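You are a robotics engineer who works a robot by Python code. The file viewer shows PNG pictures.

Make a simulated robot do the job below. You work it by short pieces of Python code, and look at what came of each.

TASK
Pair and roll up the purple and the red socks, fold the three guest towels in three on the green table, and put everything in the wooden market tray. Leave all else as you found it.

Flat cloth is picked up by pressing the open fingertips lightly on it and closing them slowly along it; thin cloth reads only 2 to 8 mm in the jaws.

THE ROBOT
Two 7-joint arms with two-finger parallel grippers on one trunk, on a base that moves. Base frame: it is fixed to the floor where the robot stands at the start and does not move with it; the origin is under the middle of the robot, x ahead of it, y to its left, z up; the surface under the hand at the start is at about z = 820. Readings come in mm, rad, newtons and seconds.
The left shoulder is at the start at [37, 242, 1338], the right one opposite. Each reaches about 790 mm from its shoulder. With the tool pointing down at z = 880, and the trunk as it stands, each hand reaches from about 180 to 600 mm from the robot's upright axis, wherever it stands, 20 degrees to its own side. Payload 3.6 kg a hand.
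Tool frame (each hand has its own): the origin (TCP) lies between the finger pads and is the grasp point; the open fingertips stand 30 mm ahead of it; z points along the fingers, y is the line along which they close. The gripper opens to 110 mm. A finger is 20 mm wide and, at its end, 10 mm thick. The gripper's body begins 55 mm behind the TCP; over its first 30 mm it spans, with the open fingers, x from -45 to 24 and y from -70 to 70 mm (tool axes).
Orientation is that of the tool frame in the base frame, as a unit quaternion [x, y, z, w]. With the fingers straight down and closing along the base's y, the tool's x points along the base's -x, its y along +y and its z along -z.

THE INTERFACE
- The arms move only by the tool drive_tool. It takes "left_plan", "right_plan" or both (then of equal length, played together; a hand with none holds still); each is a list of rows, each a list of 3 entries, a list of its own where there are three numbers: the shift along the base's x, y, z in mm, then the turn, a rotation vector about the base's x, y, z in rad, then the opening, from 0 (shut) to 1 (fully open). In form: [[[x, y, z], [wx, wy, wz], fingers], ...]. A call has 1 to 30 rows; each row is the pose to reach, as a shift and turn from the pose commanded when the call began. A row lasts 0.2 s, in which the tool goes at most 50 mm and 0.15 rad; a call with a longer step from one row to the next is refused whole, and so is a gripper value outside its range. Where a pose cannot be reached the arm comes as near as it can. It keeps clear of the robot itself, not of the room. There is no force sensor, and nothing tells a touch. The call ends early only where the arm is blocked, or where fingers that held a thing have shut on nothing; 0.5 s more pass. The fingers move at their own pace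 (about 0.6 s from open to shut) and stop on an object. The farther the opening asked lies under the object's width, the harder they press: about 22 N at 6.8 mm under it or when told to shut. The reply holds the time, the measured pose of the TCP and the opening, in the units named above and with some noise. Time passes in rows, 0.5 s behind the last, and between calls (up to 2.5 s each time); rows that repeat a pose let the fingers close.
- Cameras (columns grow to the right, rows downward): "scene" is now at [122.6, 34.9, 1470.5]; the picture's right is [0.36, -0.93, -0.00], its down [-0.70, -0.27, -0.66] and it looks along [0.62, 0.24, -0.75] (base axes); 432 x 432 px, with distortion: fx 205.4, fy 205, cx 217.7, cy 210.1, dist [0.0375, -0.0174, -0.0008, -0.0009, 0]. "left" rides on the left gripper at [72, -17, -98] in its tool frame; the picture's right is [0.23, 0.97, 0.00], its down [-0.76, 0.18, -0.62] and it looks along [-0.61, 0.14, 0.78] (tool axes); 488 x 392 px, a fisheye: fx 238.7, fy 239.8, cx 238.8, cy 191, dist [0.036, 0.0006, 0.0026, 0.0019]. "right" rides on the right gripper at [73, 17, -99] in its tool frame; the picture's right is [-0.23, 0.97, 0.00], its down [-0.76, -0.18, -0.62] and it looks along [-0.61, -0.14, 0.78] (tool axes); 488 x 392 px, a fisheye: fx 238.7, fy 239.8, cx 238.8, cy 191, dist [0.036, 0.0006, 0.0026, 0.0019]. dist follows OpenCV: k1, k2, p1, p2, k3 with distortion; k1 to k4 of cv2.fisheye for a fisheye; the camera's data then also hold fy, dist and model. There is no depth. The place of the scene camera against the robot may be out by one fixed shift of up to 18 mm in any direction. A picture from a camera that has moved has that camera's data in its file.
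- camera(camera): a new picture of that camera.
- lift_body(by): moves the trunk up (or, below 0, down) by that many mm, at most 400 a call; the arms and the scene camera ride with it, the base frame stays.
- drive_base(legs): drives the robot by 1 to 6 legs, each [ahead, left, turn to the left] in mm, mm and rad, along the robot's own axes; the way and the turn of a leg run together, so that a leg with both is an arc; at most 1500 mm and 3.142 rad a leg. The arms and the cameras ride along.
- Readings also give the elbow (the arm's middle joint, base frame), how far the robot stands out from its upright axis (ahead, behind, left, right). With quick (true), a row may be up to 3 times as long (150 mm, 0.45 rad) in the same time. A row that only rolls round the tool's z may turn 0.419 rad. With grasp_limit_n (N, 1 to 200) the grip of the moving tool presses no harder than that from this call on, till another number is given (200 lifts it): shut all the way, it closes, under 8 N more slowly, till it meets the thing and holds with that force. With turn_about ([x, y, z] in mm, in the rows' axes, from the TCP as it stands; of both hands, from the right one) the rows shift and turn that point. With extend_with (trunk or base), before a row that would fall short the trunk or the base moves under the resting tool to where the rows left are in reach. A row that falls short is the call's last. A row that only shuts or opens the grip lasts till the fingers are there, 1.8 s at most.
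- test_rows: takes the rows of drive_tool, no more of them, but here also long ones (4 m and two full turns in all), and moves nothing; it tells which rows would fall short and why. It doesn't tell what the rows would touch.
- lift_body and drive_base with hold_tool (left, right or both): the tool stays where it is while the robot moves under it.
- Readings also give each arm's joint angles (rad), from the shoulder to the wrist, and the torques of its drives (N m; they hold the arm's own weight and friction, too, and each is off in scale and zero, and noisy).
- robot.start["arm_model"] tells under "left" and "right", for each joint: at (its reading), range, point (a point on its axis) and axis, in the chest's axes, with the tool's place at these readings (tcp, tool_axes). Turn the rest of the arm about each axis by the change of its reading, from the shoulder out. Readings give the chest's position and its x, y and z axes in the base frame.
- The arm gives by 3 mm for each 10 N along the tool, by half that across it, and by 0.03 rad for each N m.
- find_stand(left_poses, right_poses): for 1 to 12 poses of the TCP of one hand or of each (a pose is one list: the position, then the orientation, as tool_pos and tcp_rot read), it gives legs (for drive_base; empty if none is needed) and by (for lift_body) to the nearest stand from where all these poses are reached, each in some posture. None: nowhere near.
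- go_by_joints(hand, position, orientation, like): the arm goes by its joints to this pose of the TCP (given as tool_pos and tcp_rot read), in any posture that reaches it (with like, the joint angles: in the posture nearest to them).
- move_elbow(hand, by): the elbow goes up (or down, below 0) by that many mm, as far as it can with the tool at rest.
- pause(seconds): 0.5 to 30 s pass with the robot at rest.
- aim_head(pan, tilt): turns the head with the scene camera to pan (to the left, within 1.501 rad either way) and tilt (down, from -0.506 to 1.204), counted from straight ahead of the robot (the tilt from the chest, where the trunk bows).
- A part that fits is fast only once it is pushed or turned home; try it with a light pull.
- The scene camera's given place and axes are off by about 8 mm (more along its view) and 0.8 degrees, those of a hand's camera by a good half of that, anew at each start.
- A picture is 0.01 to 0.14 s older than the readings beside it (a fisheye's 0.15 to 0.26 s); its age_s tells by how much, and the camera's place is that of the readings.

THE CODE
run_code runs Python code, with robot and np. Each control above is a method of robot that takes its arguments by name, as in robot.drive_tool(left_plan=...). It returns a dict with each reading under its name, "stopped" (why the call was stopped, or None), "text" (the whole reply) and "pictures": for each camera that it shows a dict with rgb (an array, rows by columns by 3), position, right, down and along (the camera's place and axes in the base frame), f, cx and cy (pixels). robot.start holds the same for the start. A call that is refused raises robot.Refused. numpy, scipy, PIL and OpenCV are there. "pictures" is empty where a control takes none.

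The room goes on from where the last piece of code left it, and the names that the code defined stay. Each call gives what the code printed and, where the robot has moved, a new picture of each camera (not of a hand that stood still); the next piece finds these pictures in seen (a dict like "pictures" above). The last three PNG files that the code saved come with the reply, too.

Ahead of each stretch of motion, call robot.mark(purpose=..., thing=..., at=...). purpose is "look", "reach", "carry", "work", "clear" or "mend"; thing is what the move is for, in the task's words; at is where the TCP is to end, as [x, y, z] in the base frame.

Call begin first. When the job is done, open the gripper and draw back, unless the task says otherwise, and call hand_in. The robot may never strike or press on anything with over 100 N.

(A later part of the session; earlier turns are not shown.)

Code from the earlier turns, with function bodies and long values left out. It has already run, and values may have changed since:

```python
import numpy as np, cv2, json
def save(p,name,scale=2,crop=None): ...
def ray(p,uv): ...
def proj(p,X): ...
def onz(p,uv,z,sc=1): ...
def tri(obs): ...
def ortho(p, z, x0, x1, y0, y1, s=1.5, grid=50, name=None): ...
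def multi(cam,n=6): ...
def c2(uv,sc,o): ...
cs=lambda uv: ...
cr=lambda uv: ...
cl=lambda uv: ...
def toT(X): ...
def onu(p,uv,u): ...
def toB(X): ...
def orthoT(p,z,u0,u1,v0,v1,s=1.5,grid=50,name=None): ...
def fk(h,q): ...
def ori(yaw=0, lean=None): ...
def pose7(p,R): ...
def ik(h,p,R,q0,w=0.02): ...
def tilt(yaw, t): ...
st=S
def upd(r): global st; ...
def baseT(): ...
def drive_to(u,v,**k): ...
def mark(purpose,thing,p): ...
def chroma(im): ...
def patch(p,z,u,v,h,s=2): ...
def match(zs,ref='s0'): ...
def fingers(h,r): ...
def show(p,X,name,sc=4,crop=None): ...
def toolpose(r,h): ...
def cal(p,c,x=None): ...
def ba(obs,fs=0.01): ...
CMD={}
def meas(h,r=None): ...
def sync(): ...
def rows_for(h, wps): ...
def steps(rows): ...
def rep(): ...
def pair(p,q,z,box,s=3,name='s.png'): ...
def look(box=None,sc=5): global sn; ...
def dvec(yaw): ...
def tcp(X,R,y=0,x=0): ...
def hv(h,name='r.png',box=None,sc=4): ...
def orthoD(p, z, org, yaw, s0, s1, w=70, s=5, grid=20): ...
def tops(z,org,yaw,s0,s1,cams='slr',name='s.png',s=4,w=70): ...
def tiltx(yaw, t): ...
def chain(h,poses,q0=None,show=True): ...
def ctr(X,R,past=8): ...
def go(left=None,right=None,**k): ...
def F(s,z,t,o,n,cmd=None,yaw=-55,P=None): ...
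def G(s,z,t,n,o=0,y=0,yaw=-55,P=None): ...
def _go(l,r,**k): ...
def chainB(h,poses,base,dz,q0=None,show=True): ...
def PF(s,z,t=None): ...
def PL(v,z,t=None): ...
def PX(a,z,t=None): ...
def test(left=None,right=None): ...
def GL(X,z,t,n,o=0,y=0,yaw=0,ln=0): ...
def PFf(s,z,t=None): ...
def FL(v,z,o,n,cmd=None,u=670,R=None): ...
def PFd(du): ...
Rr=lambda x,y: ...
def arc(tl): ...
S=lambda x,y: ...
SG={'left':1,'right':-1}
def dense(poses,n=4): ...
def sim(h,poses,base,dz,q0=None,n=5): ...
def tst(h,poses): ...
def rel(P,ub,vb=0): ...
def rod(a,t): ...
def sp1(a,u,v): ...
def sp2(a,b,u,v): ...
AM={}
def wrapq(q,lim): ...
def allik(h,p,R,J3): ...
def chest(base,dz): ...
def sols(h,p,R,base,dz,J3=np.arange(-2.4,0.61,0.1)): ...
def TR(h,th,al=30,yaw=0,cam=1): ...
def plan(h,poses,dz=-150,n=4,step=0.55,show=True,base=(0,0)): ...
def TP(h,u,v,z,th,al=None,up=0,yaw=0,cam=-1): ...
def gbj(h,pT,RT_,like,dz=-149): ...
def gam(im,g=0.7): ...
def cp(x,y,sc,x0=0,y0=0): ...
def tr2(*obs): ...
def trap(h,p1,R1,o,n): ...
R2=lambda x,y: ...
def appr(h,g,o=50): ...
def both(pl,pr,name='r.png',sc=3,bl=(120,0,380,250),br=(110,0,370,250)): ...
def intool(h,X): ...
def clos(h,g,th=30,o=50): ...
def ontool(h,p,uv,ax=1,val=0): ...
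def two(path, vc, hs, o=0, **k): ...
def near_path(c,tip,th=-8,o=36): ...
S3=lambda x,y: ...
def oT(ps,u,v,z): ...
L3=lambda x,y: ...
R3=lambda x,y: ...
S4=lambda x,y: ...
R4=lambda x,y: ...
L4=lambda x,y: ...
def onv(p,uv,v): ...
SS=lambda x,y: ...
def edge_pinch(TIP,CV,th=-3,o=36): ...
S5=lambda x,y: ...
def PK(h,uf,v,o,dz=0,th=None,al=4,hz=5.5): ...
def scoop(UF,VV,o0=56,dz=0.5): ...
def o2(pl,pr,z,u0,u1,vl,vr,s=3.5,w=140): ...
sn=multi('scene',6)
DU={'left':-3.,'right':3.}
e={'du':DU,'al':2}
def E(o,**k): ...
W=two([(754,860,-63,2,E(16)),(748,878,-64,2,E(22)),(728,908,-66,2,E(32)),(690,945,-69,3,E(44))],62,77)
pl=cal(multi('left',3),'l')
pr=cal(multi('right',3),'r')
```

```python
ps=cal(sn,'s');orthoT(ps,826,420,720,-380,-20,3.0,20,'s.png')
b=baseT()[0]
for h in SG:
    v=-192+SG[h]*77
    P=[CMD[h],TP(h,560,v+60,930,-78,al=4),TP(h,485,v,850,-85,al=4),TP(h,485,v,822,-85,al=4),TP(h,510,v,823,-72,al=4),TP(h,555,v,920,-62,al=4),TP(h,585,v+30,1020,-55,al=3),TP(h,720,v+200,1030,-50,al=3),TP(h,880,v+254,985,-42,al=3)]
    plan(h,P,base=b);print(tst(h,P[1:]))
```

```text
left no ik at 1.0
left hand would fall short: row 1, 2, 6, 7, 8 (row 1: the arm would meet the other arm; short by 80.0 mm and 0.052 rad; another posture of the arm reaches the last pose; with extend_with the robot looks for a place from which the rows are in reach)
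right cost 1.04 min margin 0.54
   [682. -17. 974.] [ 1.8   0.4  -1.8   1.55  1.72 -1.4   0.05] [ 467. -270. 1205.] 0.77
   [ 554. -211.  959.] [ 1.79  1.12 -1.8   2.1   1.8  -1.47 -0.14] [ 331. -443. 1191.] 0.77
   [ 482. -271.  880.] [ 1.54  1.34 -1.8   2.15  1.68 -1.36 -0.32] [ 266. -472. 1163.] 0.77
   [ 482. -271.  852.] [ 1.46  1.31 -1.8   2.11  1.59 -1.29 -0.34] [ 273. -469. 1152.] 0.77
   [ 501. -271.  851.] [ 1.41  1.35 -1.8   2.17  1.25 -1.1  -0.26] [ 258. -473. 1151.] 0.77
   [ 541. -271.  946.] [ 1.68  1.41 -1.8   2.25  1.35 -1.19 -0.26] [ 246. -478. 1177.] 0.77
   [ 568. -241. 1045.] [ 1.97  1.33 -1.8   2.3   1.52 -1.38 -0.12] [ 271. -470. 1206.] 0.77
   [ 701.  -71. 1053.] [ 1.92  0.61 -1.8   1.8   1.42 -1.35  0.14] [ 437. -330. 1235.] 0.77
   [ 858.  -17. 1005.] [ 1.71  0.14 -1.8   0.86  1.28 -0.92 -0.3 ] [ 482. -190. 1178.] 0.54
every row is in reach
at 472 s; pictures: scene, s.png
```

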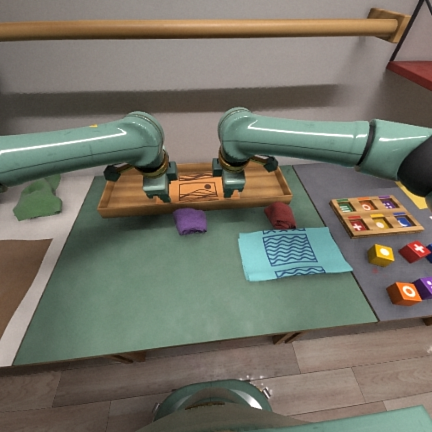

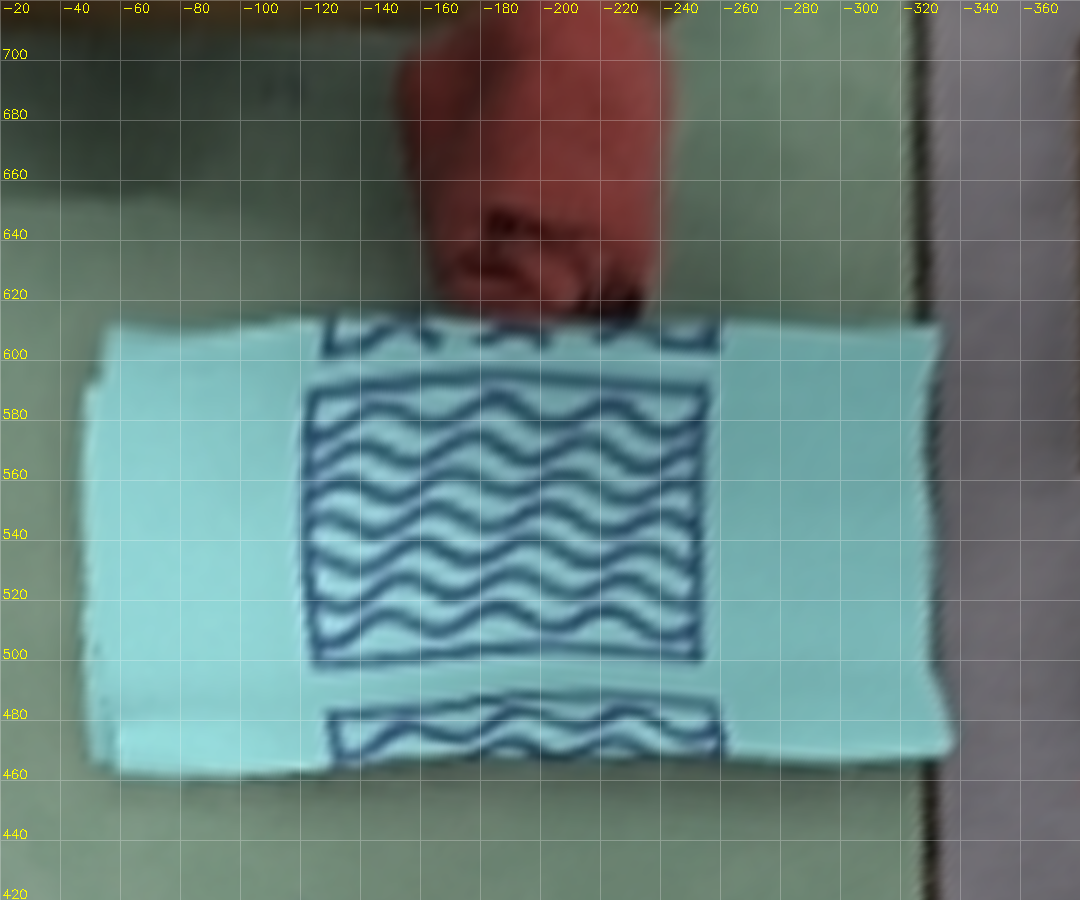

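```python
UF={'left':511.,'right':519.};VV={'left':-116.,'right':-266.}
W={h:[(*TP(h,690,55+SG[h]*77,955,-70,al=3,up=24),48,1),(*TP(h,570,VV[h]+65,925,-78,al=4,up=28),56,5),(*PK(h,UF[h]+5,VV[h]+6,56,dz=45,th=-82,al=4),56,3),(*PK(h,UF[h],VV[h],56,dz=12,hz=4),56,2),(*PK(h,UF[h],VV[h],56,dz=1.5,hz=4),56,2)] for h in SG}
W2=two([(510,823,-72,1,e),(555,920,-62,1,e),(585,1020,-55,1,e)],-191,75)
W3=two([(720,1030,-50,1,e)],10,75)
test(**{h:W[h]+W2[h]+W3[h] for h in SG})
for h in SG:
    for w in (W[h][-1],W2[h][-1]):
        S_=[s for s in sols(h,w[0],w[1],b,-150) if s[0][5]<0 and s[0][3]>0]
        print(h);[print('   ',q.round(2),el.round()) for q,el in S_[::3]]
print(AM['left']['lim'].T)
```

```text
every row is in reach
left
    [ 1.64 -0.39 -2.    1.2   1.94 -1.3   0.41] [ 447.  166. 1152.]
    [ 1.38 -0.32 -1.7   1.2   1.71 -1.64  0.49] [ 440.  184. 1088.]
    [ 1.12 -0.32 -1.4   1.2   1.5  -1.95  0.5 ] [ 410.  182. 1030.]
left
    [ 2.11 -0.38 -1.9   1.34  1.85 -1.49  0.64] [ 431.  167. 1284.]
    [ 1.79 -0.33 -1.6   1.34  1.65 -1.9   0.71] [ 455.  181. 1207.]
    [ 1.47 -0.36 -1.3   1.34  1.44 -2.27  0.7 ] [ 445.  172. 1126.]
right
    [ 1.99  1.18 -2.4   2.08  1.65 -1.08 -0.36] [ 307. -456. 1202.]
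    [ 1.74  1.25 -2.1   2.08  1.65 -1.22 -0.35] [ 292. -463. 1175.]
    [ 1.49  1.28 -1.8   2.08  1.66 -1.33 -0.34] [ 282. -465. 1153.]
    [ 1.23  1.29 -1.5   2.08  1.66 -1.42 -0.33] [ 273. -466. 1134.]
    [ 0.97  1.27 -1.2   2.08  1.66 -1.52 -0.33] [ 264. -464. 1113.]
    [ 0.72  1.22 -0.9   2.08  1.67 -1.64 -0.31] [ 254. -460. 1088.]
    [ 0.49  1.13 -0.6   2.08  1.68 -1.81 -0.3 ] [ 242. -449. 1054.]
    [ 0.31  0.93 -0.3   2.08  1.71 -2.1  -0.26] [ 228. -420. 1000.]
    [ 0.23  0.57  0.    2.08  1.82 -2.65 -0.14] [ 221. -343.  927.]
    [-0.87  2.21  0.3   2.08  1.65 -0.73 -0.4 ] [ 348. -420. 1264.]
    [-1.05  2.01  0.6   2.08  1.65 -1.   -0.37] [ 317. -449. 1218.]
right
    [ 2.52  1.31 -2.4   2.26  1.51 -1.2  -0.21] [ 254. -471. 1242.]
    [ 2.25  1.36 -2.1   2.26  1.53 -1.3  -0.22] [ 254. -475. 1219.]
    [ 1.98  1.38 -1.8   2.26  1.54 -1.37 -0.22] [ 255. -476. 1202.]
    [ 1.7   1.39 -1.5   2.26  1.55 -1.43 -0.22] [ 255. -476. 1187.]
    [ 1.43  1.37 -1.2   2.26  1.56 -1.5  -0.22] [ 256. -475. 1171.]
    [ 1.16  1.34 -0.9   2.26  1.58 -1.58 -0.22] [ 258. -473. 1152.]
    [ 0.91  1.27 -0.6   2.26  1.6  -1.7  -0.22] [ 261. -468. 1124.]
    [ 0.69  1.11 -0.3   2.26  1.64 -1.93 -0.21] [ 270. -450. 1074.]
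    [ 0.6   0.72  0.    2.26  1.76 -2.47 -0.13] [ 299. -379.  987.]
    [-0.21  2.26  0.1   2.26  1.36 -0.65 -0.11] [ 267. -413. 1364.]
    [-0.36  1.96  0.4   2.26  1.47 -1.01 -0.19] [ 256. -458. 1287.]
[[-1.15192 -0.40143 -2.56563  0.03491 -2.86234 -2.86234 -3.00197]
 [ 2.96706  2.56563  2.56563  2.51327  2.86234  2.86234  3.00197]]
at 472 s; pictures: scene
```

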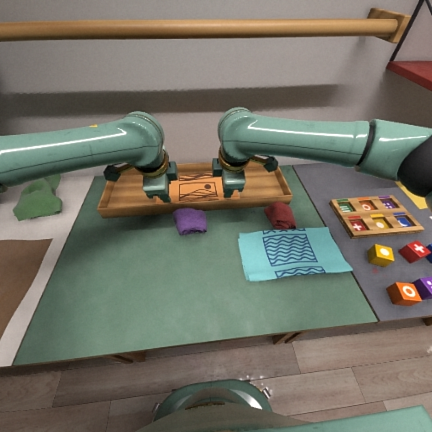

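```python
mark('reach','teal guest towel',W['left'][-1][0])
go(**W)
print(st['left_joint torques'],st['right_joint torques'])
pl=cal(multi('left',3),'l');pr=cal(multi('right',3),'r');both(pl,pr,sc=2.6,bl=(90,0,410,260),br=(80,0,400,260))
o2(pl,pr,826,440,660,-160,-220,s=4,w=150)
```

```text
left at [ 481.2 -114.6  854.2] err [-0.1 -0.7  1. ] [ 0.2 -0.3  0.2] open 56.2 q [ 1.45 -0.34 -1.78  1.19  1.77 -1.55  0.48] elb [ 441.  179. 1107.]
right at [ 488.4 -268.2  858. ] err [-0.9 -0.1  1.3] [-0.1  0.1 -0. ] open 55.0 q [ 1.48  1.28 -1.79  2.07  1.66 -1.33 -0.34] elb [ 280. -465. 1154.]
[13.84, -2.53, 3.29, 1.22, 0.04, 0.07, 0.07] [8.53, 1.21, 5.57, 1.7, 0.05, -0.09, -0.18]
at 475 s; pictures: scene, right, left, r.png, o.png
```

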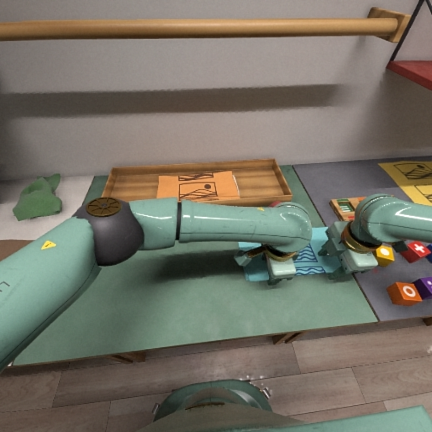

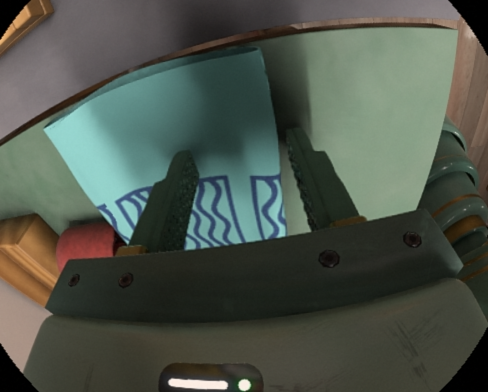

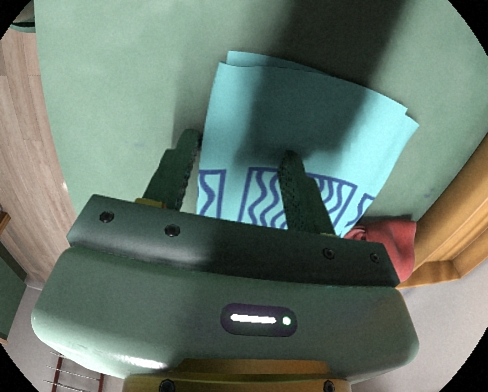

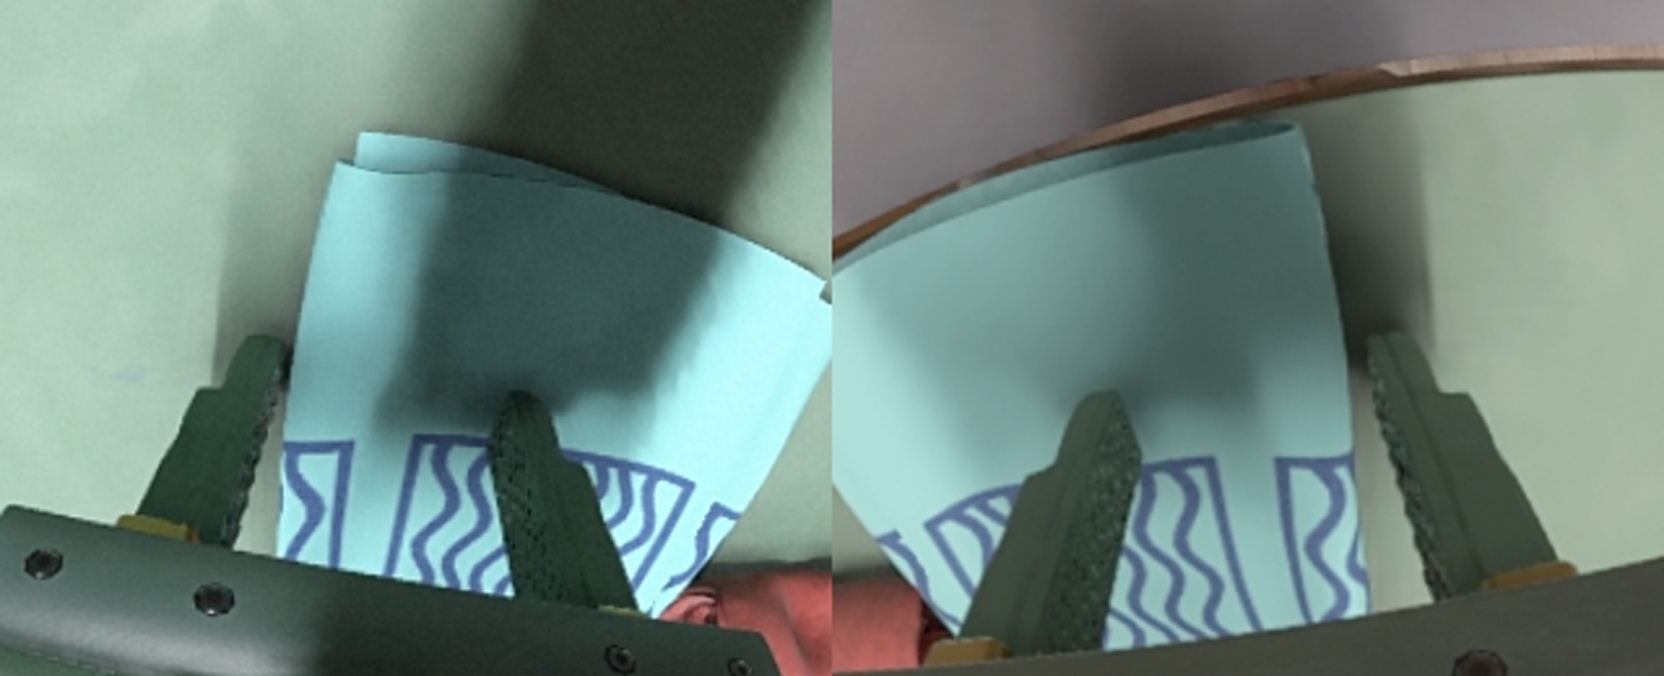

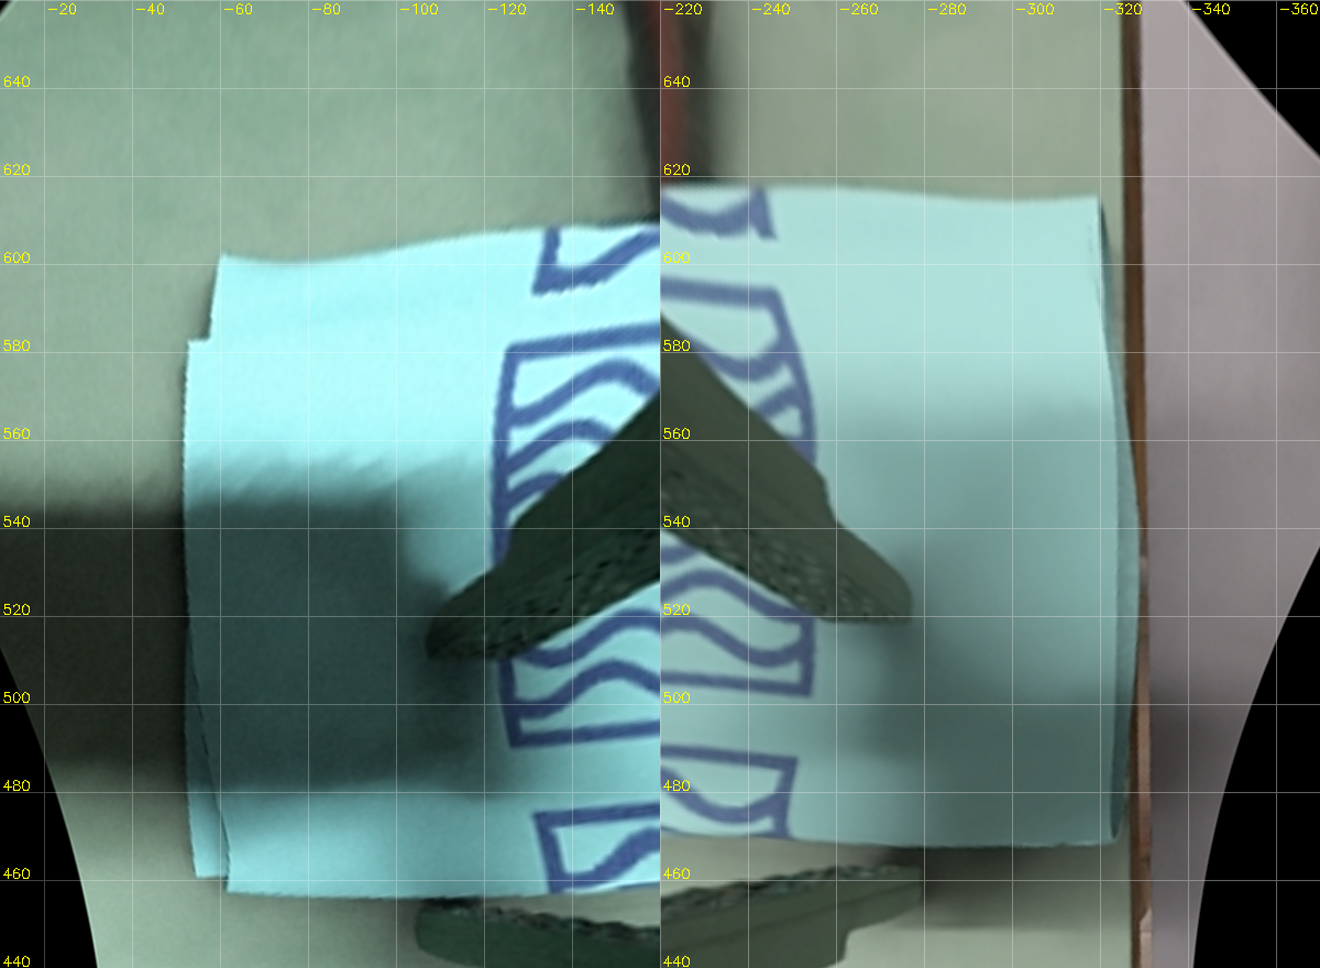

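```python
def scoop(UF,VV,o0=56,dz=0.5,hz=5.):
    os_=list(np.linspace(o0,14,8)[1:])
    return {h:[(*PK(h,UF[h],VV[h],o0,dz=dz,hz=hz),o0,1)]+[(*PK(h,UF[h],VV[h],o,dz=dz,hz=hz),o,1) for o in os_]+[(*PK(h,UF[h],VV[h],7,dz=dz+1,hz=hz),0,1),(*PK(h,UF[h],VV[h],7,dz=dz+1,hz=hz),0,2)] for h in SG}
W=scoop(UF,VV,dz=0.,hz=3.5)
mark('reach','teal guest towel',W['left'][-1][0])
go(**W)
pl=cal(multi('left',3),'l');pr=cal(multi('right',3),'r');both(pl,pr,sc=3.3,bl=(170,20,430,220),br=(50,10,300,210))
o2(pl,pr,826,440,660,-160,-220,s=3,w=150)
```

```text
left at [ 501.  -114.6  855.2] err [-0.5 -0.7  2.6] [-0.3 -0.2 -0.3] open 4.3 q [ 1.49 -0.34 -1.84  1.22  1.64 -1.49  0.52] elb [ 443.  179. 1116.]
right at [ 508.5 -268.3  857.7] err [-0.9 -0.2  1.6] [-0.2  0.2  0.1] open 7.3 q [ 1.44  1.29 -1.77  2.09  1.47 -1.22 -0.32] elb [ 276. -466. 1152.]
at 478 s; pictures: scene, right, left, r.png, o.png
```

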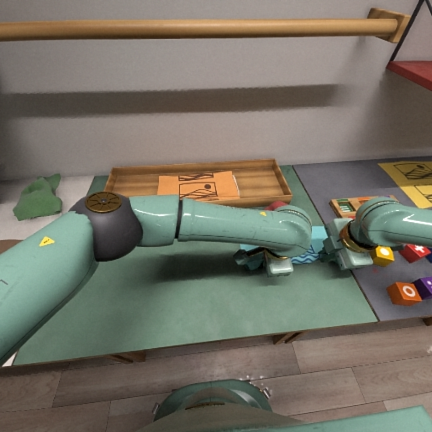

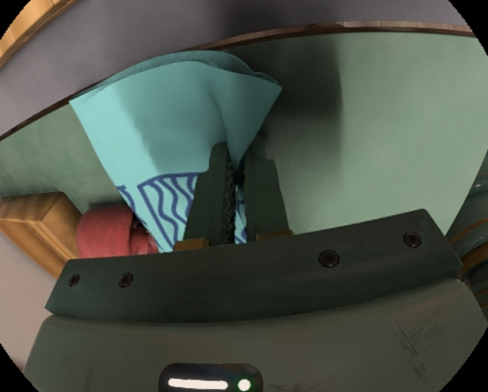

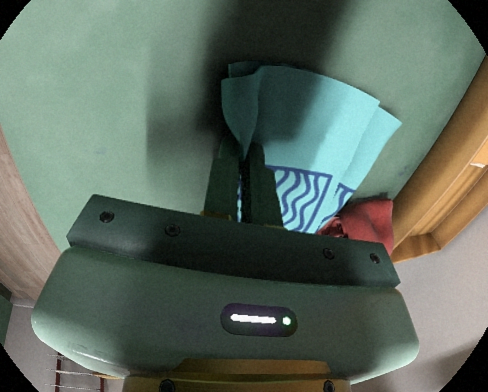

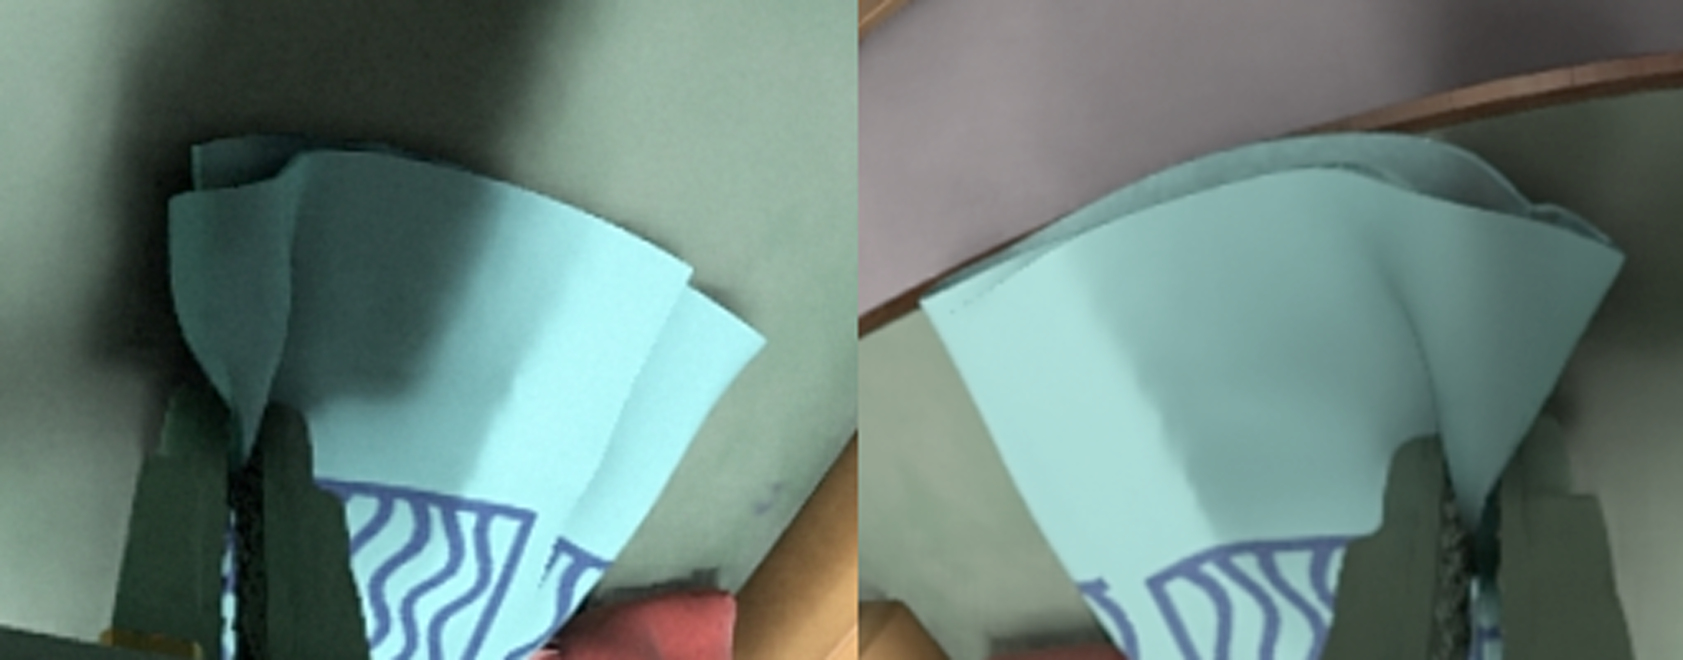

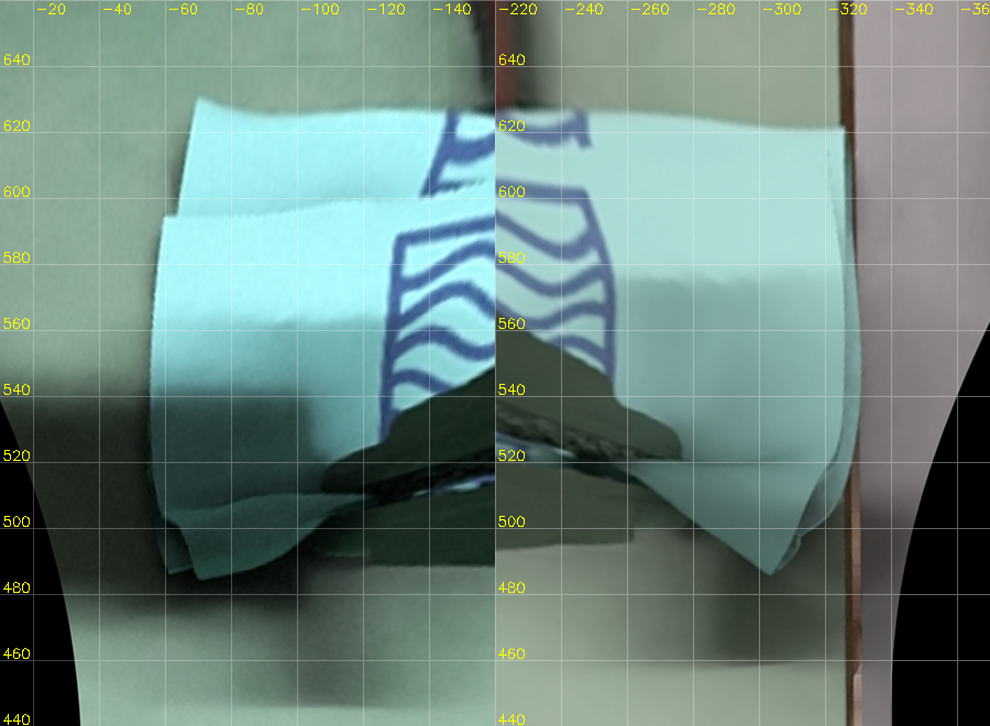

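```python
DU={'left':-4.,'right':4.}
e={'du':DU,'al':3}
W=two([(514,852,-75,2,e),(528,892,-68,2,e),(553,928,-62,3,e)],-191,75)
mark('carry','teal guest towel',W['left'][-1][0])
go(**W)
pl=cal(multi('left',5),'l');pr=cal(multi('right',5),'r');both(pl,pr,sc=5,bl=(170,10,330,200),br=(160,10,320,200))
```

```text
left at [ 535.  -114.6  953.5] err [ 0.1 -0.2  0.5] [-0.1  0.2  0. ] open 3.1 q [ 1.73 -0.34 -1.8   1.36  1.62 -1.65  0.71] elb [ 451.  179. 1184.]
right at [ 542.6 -267.2  957.5] err [-0.3  0.4  1.5] [-0.   0.2 -0.1] open 6.3 q [ 1.55  1.39 -1.63  2.26  1.39 -1.28 -0.23] elb [ 250. -477. 1173.]
at 480 s; pictures: scene, right, left, r.png
```

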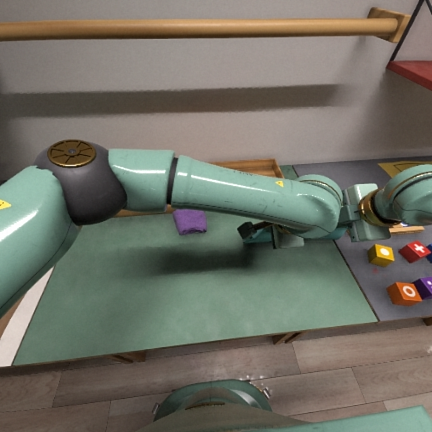

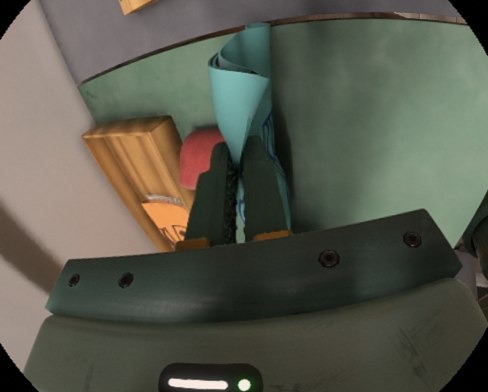

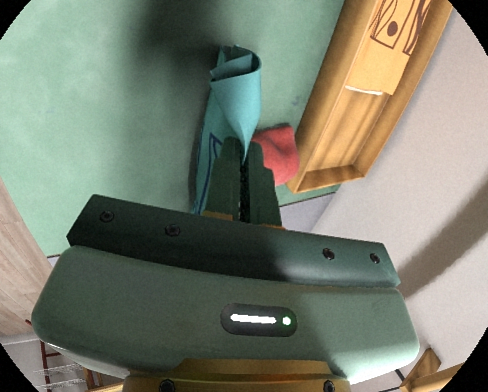

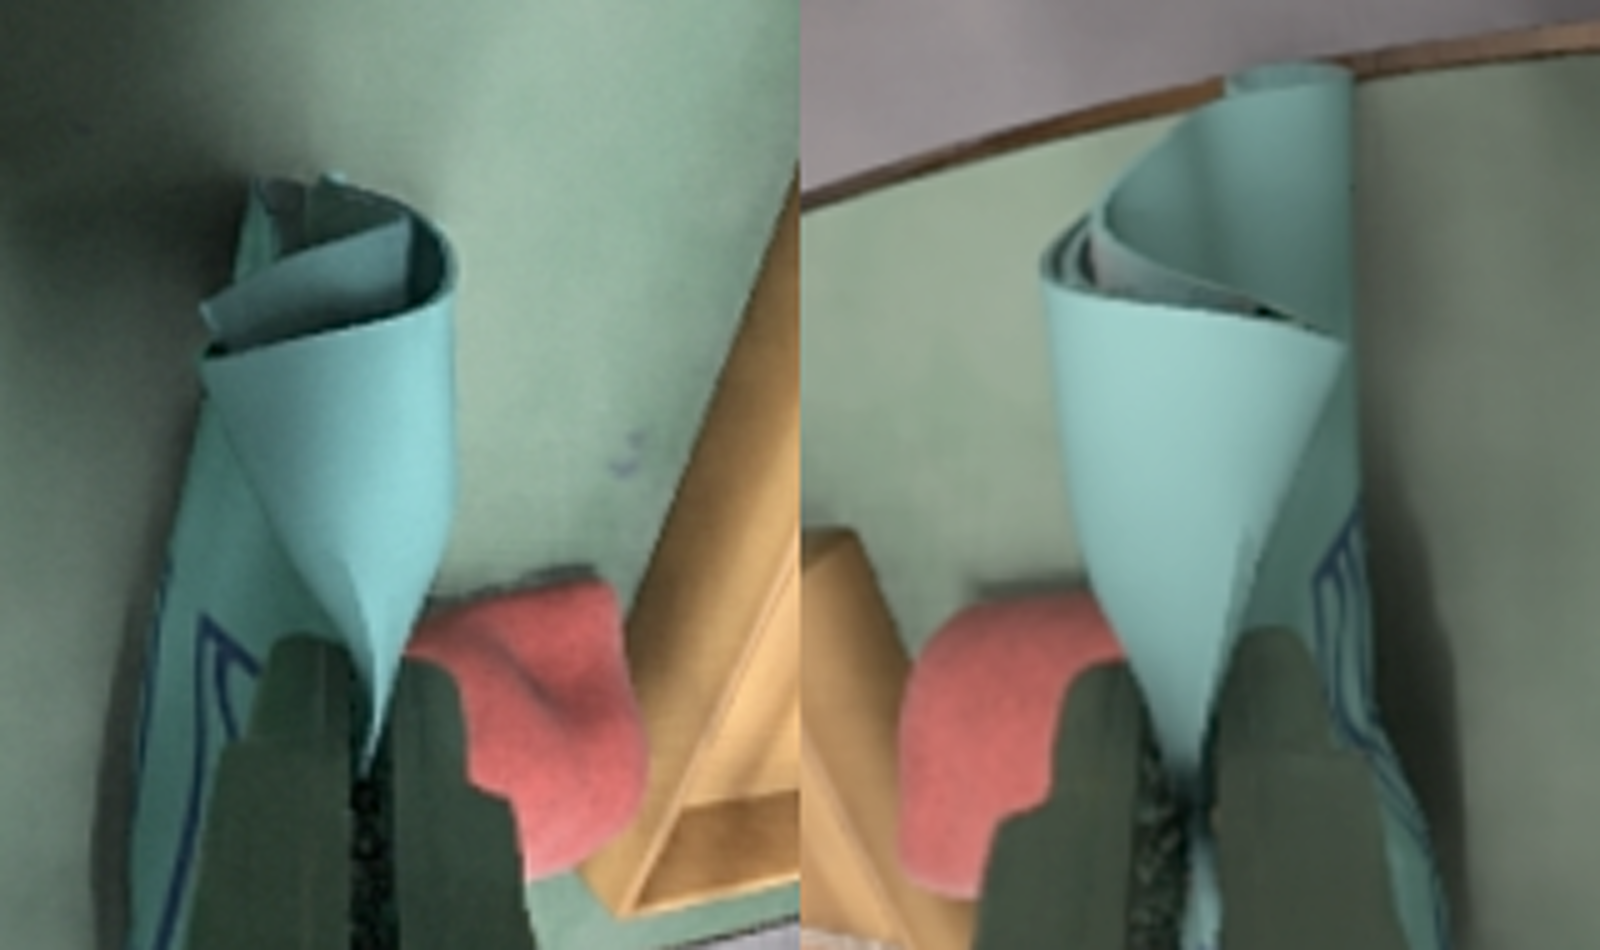

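```python
def ee(vc,**k): return dict({'du':DU,'al':2,'vc':vc},**k)
W=two([(566,975,-58,2,ee(-188)),(588,1018,-55,2,ee(-160)),(650,1034,-53,3,ee(-60)),(730,1032,-50,3,ee(35)),(775,1026,-48,3,ee(60))],-191,75)
test(**W)
mark('carry','teal guest towel',W['left'][-1][0])
go(**W)
pl=cal(multi('left',5),'l');pr=cal(multi('right',5),'r');both(pl,pr,sc=4,bl=(130,0,320,240),br=(170,0,360,240))
look((120,100,290,240),6)
```

```text
every row is in reach
left at [ 751.   136.4 1046.8] err [0.1 0.3 0. ] [0.2 0.1 0. ] open 3.1 q [ 1.78  0.35 -1.66  1.46  1.36 -1.41  0.08] elb [ 469.  387. 1204.]
right at [ 758.5  -16.2 1050. ] err [-0.4 -0.2  0.2] [-0.   0.2 -0. ] open 6.1 q [ 1.71  0.38 -1.55  1.45  1.33 -1.46  0.02] elb [ 468. -262. 1187.]
at 485 s; pictures: scene, right, left, r.png, s.png
```

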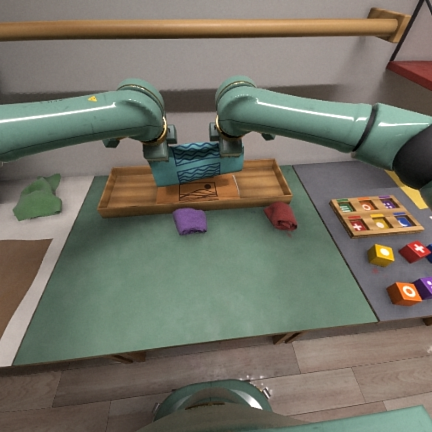

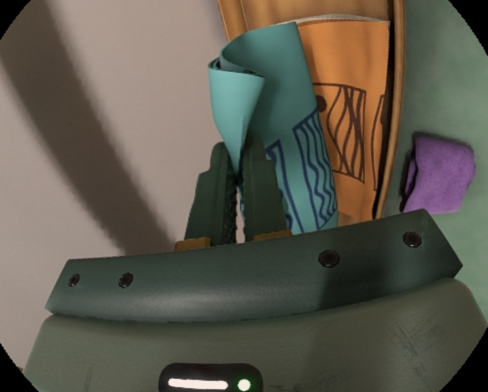

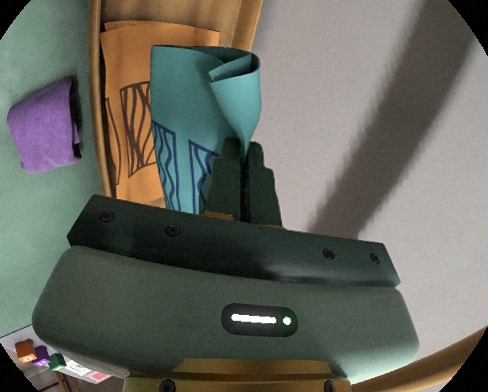

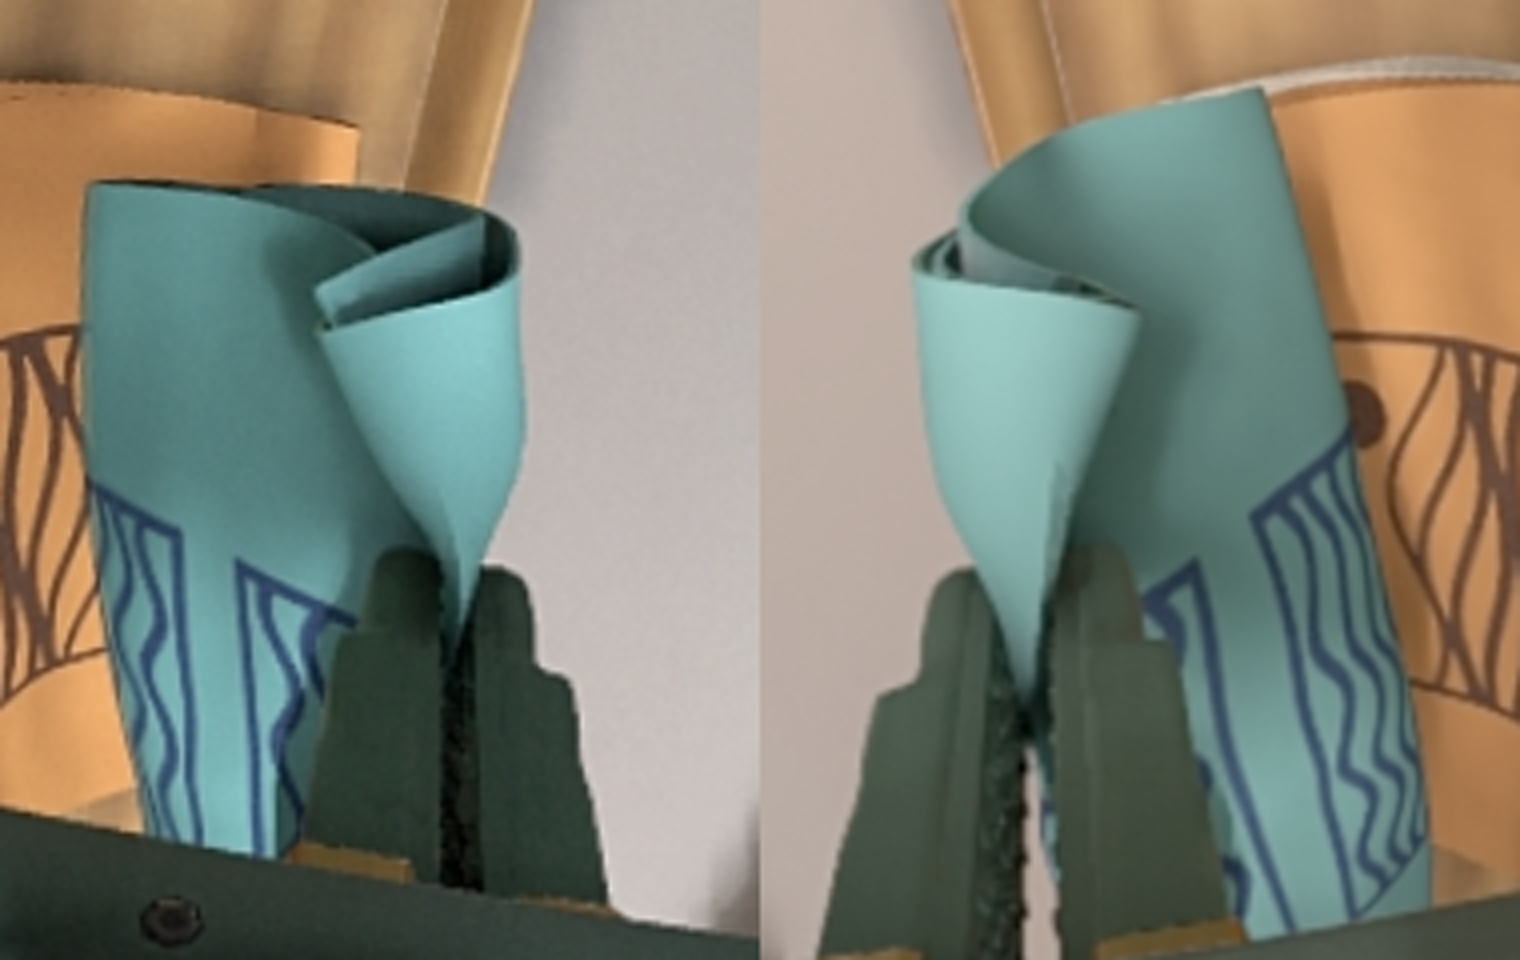

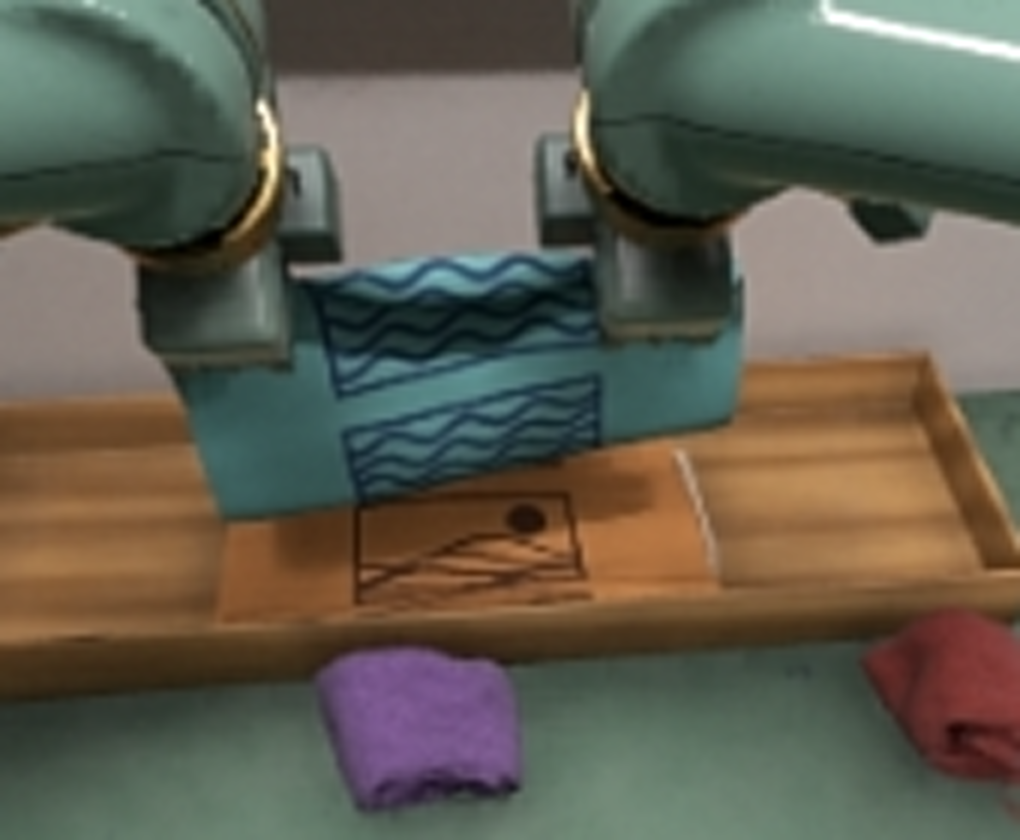

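```python
ps=cal(sn,'s')
print('L corner',tr2((ps,cp(228,520,6,120,100)),(pl,cp(92,185,4,130,0))))
print('R corner',tr2((ps,cp(732,424,6,120,100)),(pr,cp(1263-760,88,4,170,0))))
print('print L',tr2((ps,cp(345,432,6,120,100)),(pl,cp(180,530,4,130,0))))
print('print R',tr2((ps,cp(600,375,6,120,100)),(pr,cp(1253-760,515,4,170,0))))
sn=multi('scene',6);save(gam(sn['rgb'][185:250,160:315],0.7),'s.png',9)
```

```text
L corner (array([756., 181., 903.]), [3.0, 3.0])
R corner (array([790., -81., 923.]), [5.0, 5.0])
print L (array([760., 116., 953.]), [1.8, 1.8])
print R (array([774.,  -8., 972.]), [4.2, 4.2])
at 485 s; pictures: s.png
```

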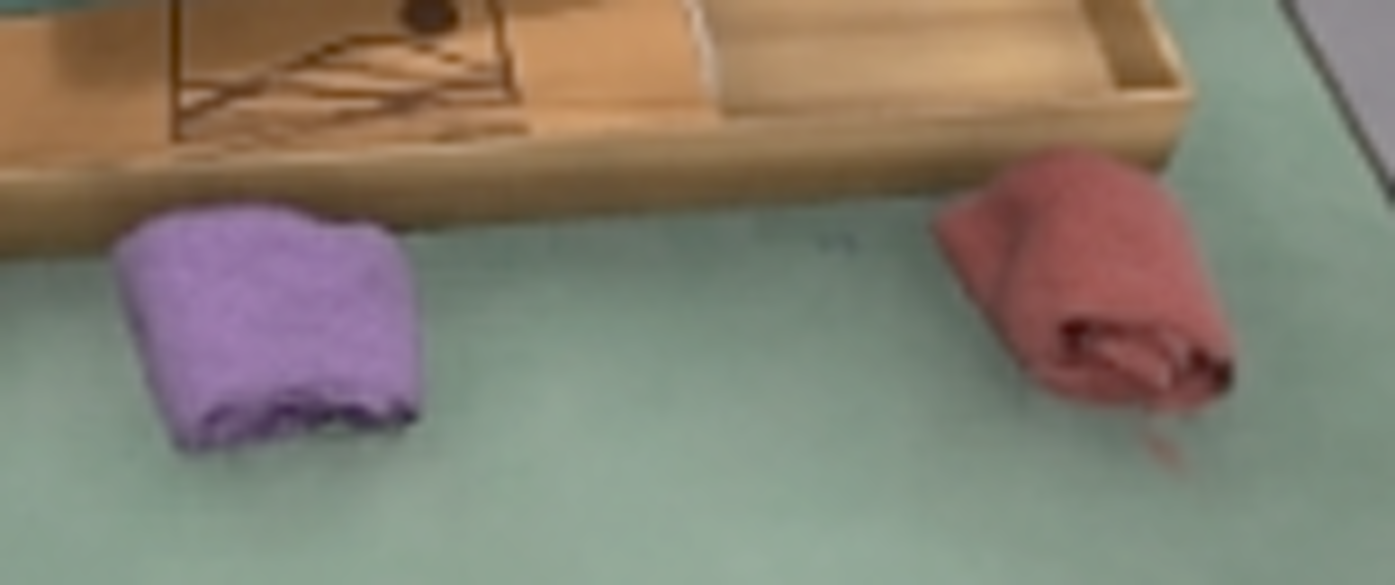

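```python
def el(l,r,z,**k): return dict({'du':{'left':l,'right':r},'al':2,'dz':1-z/1.5},**k)
W=two([(790,1024,-47,1,el(-3,3,1)),(840,1010,-45,2,el(1,1,4)),(878,990,-42,3,el(4,0,7)),(888,966,-42,3,el(6,1,8)),(872,954,-44,2,el(2,3,7)),(848,935,-48,3,el(-2,6,5))],62,75)
test(**W)
mark('carry','teal guest towel',W['left'][-1][0])
go(**W)
pl=cal(multi('left',3),'l');pr=cal(multi('right',3),'r');both(pl,pr,sc=3.2,bl=(120,0,370,240),br=(110,0,360,240))
look((120,120,290,240),6)
```

```text
every row is in reach
left at [825.9 137.8 960.2] err [-0.  -0.3 -0.6] [ 0.  0. -0.] open 3.1 q [ 1.6   0.14 -1.67  0.92  1.23 -1.07 -0.26] elb [ 477.  325. 1149.]
right at [833.2 -14.4 954.5] err [-0.7 -0.3  0.7] [ 0.2 -0.2  0.2] open 6.1 q [ 1.52  0.15 -1.53  0.89  1.15 -1.09 -0.34] elb [ 474. -193. 1131.]
at 488 s; pictures: scene, right, left, r.png, s.png
```

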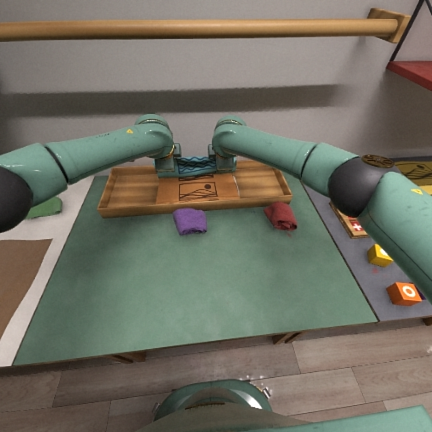

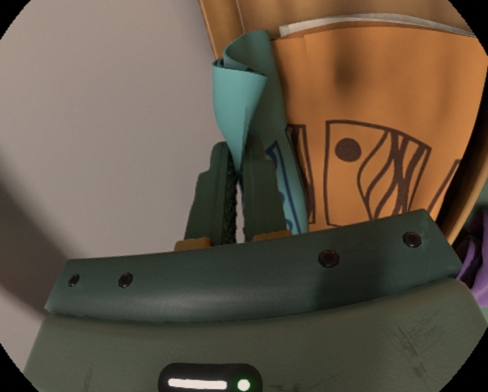

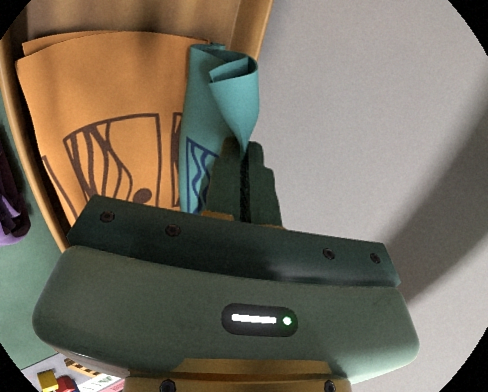

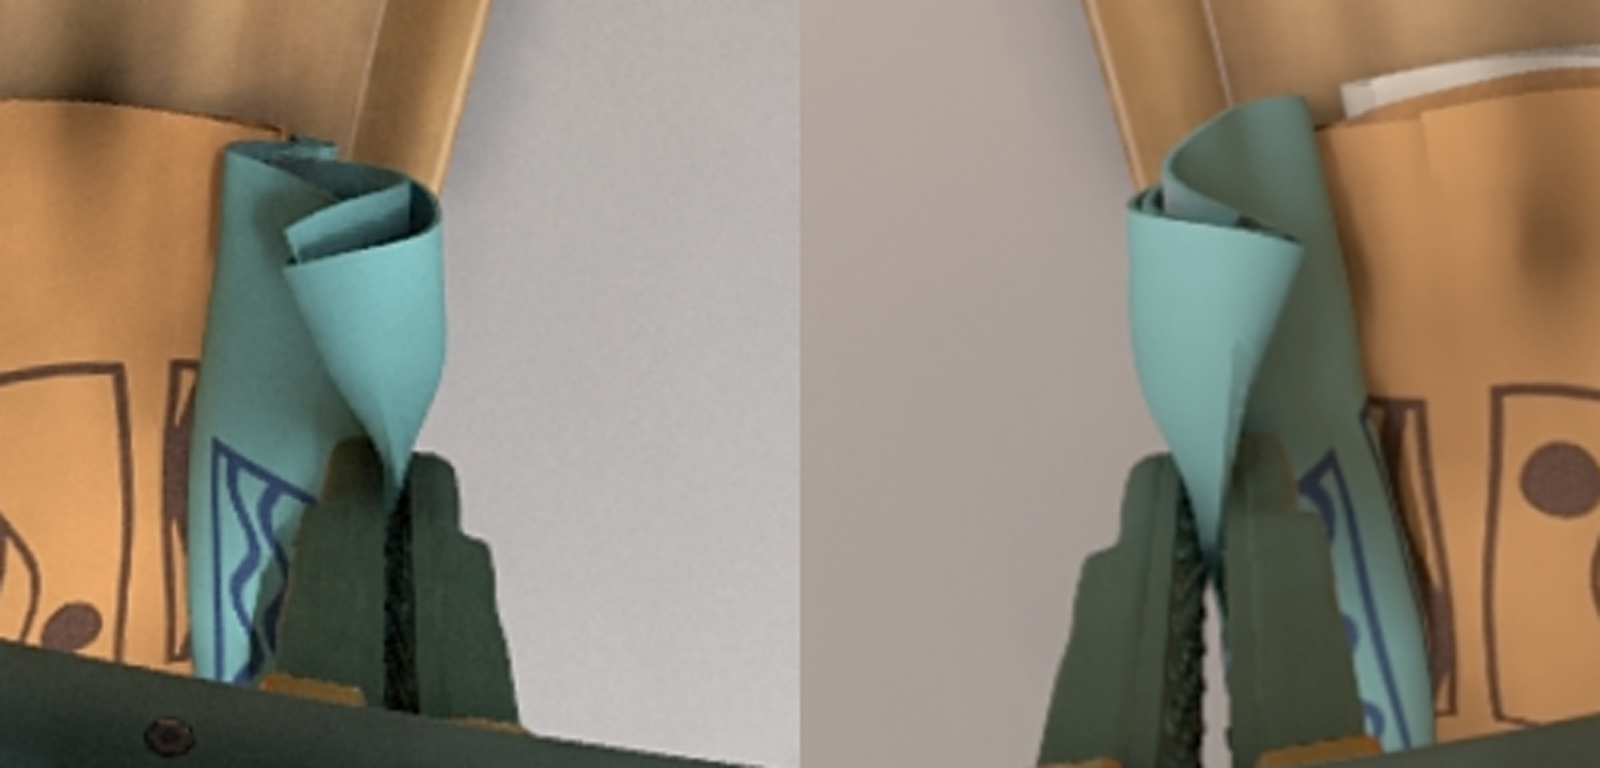

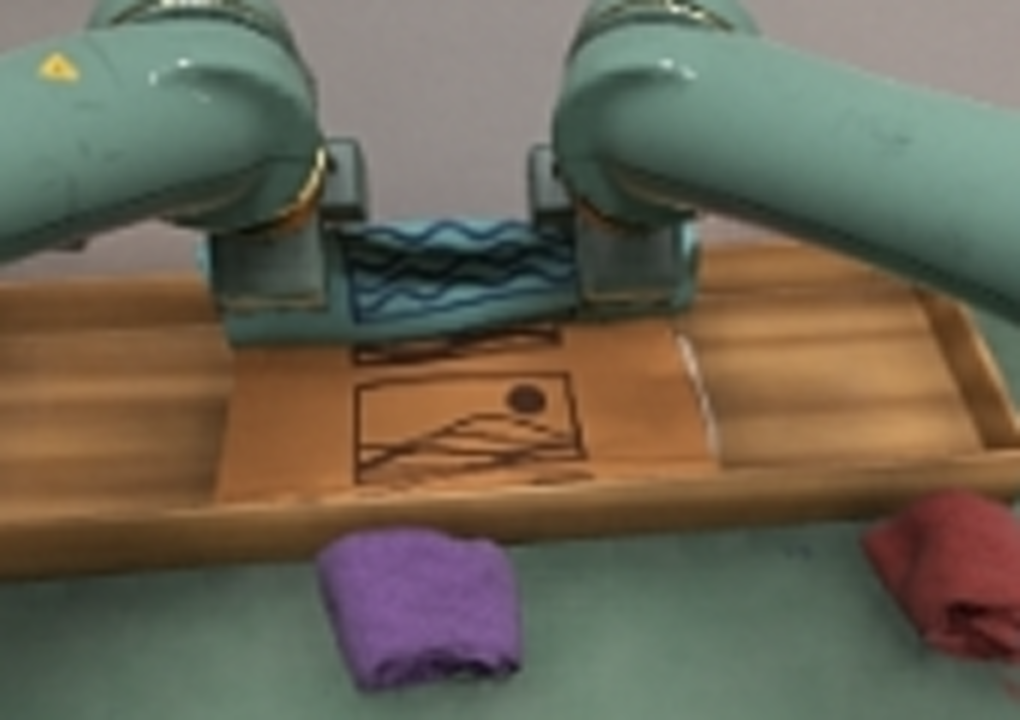

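```python
W=two([(820,913,-52,2,el(-7,9,3)),(794,888,-56,2,el(-10,11,1)),(773,868,-60,3,el(-12,12,-1.5))],62,75)
mark('carry','teal guest towel',W['left'][-1][0])
go(**W)
pl=cal(multi('left',3),'l');pr=cal(multi('right',3),'r');both(pl,pr,sc=2.8,bl=(130,0,420,240),br=(60,0,350,240))
o2(pl,pr,846,700,930,100,20)
```

```text
left at [745.4 137.7 890.7] err [-0.6 -0.4 -0.3] [ 0.1 -0.2 -0.1] open 3.1 q [ 1.53  0.26 -1.72  1.21  1.32 -1.22 -0.08] elb [ 470.  359. 1127.]
right at [768.6 -13.9 897.1] err [-1.4  0.1  0.1] [ 0.2  0.1 -0.2] open 6.1 q [ 1.47  0.23 -1.57  1.09  1.31 -1.25 -0.22] elb [ 468. -219. 1114.]
at 490 s; pictures: scene, right, left, r.png, o.png
```

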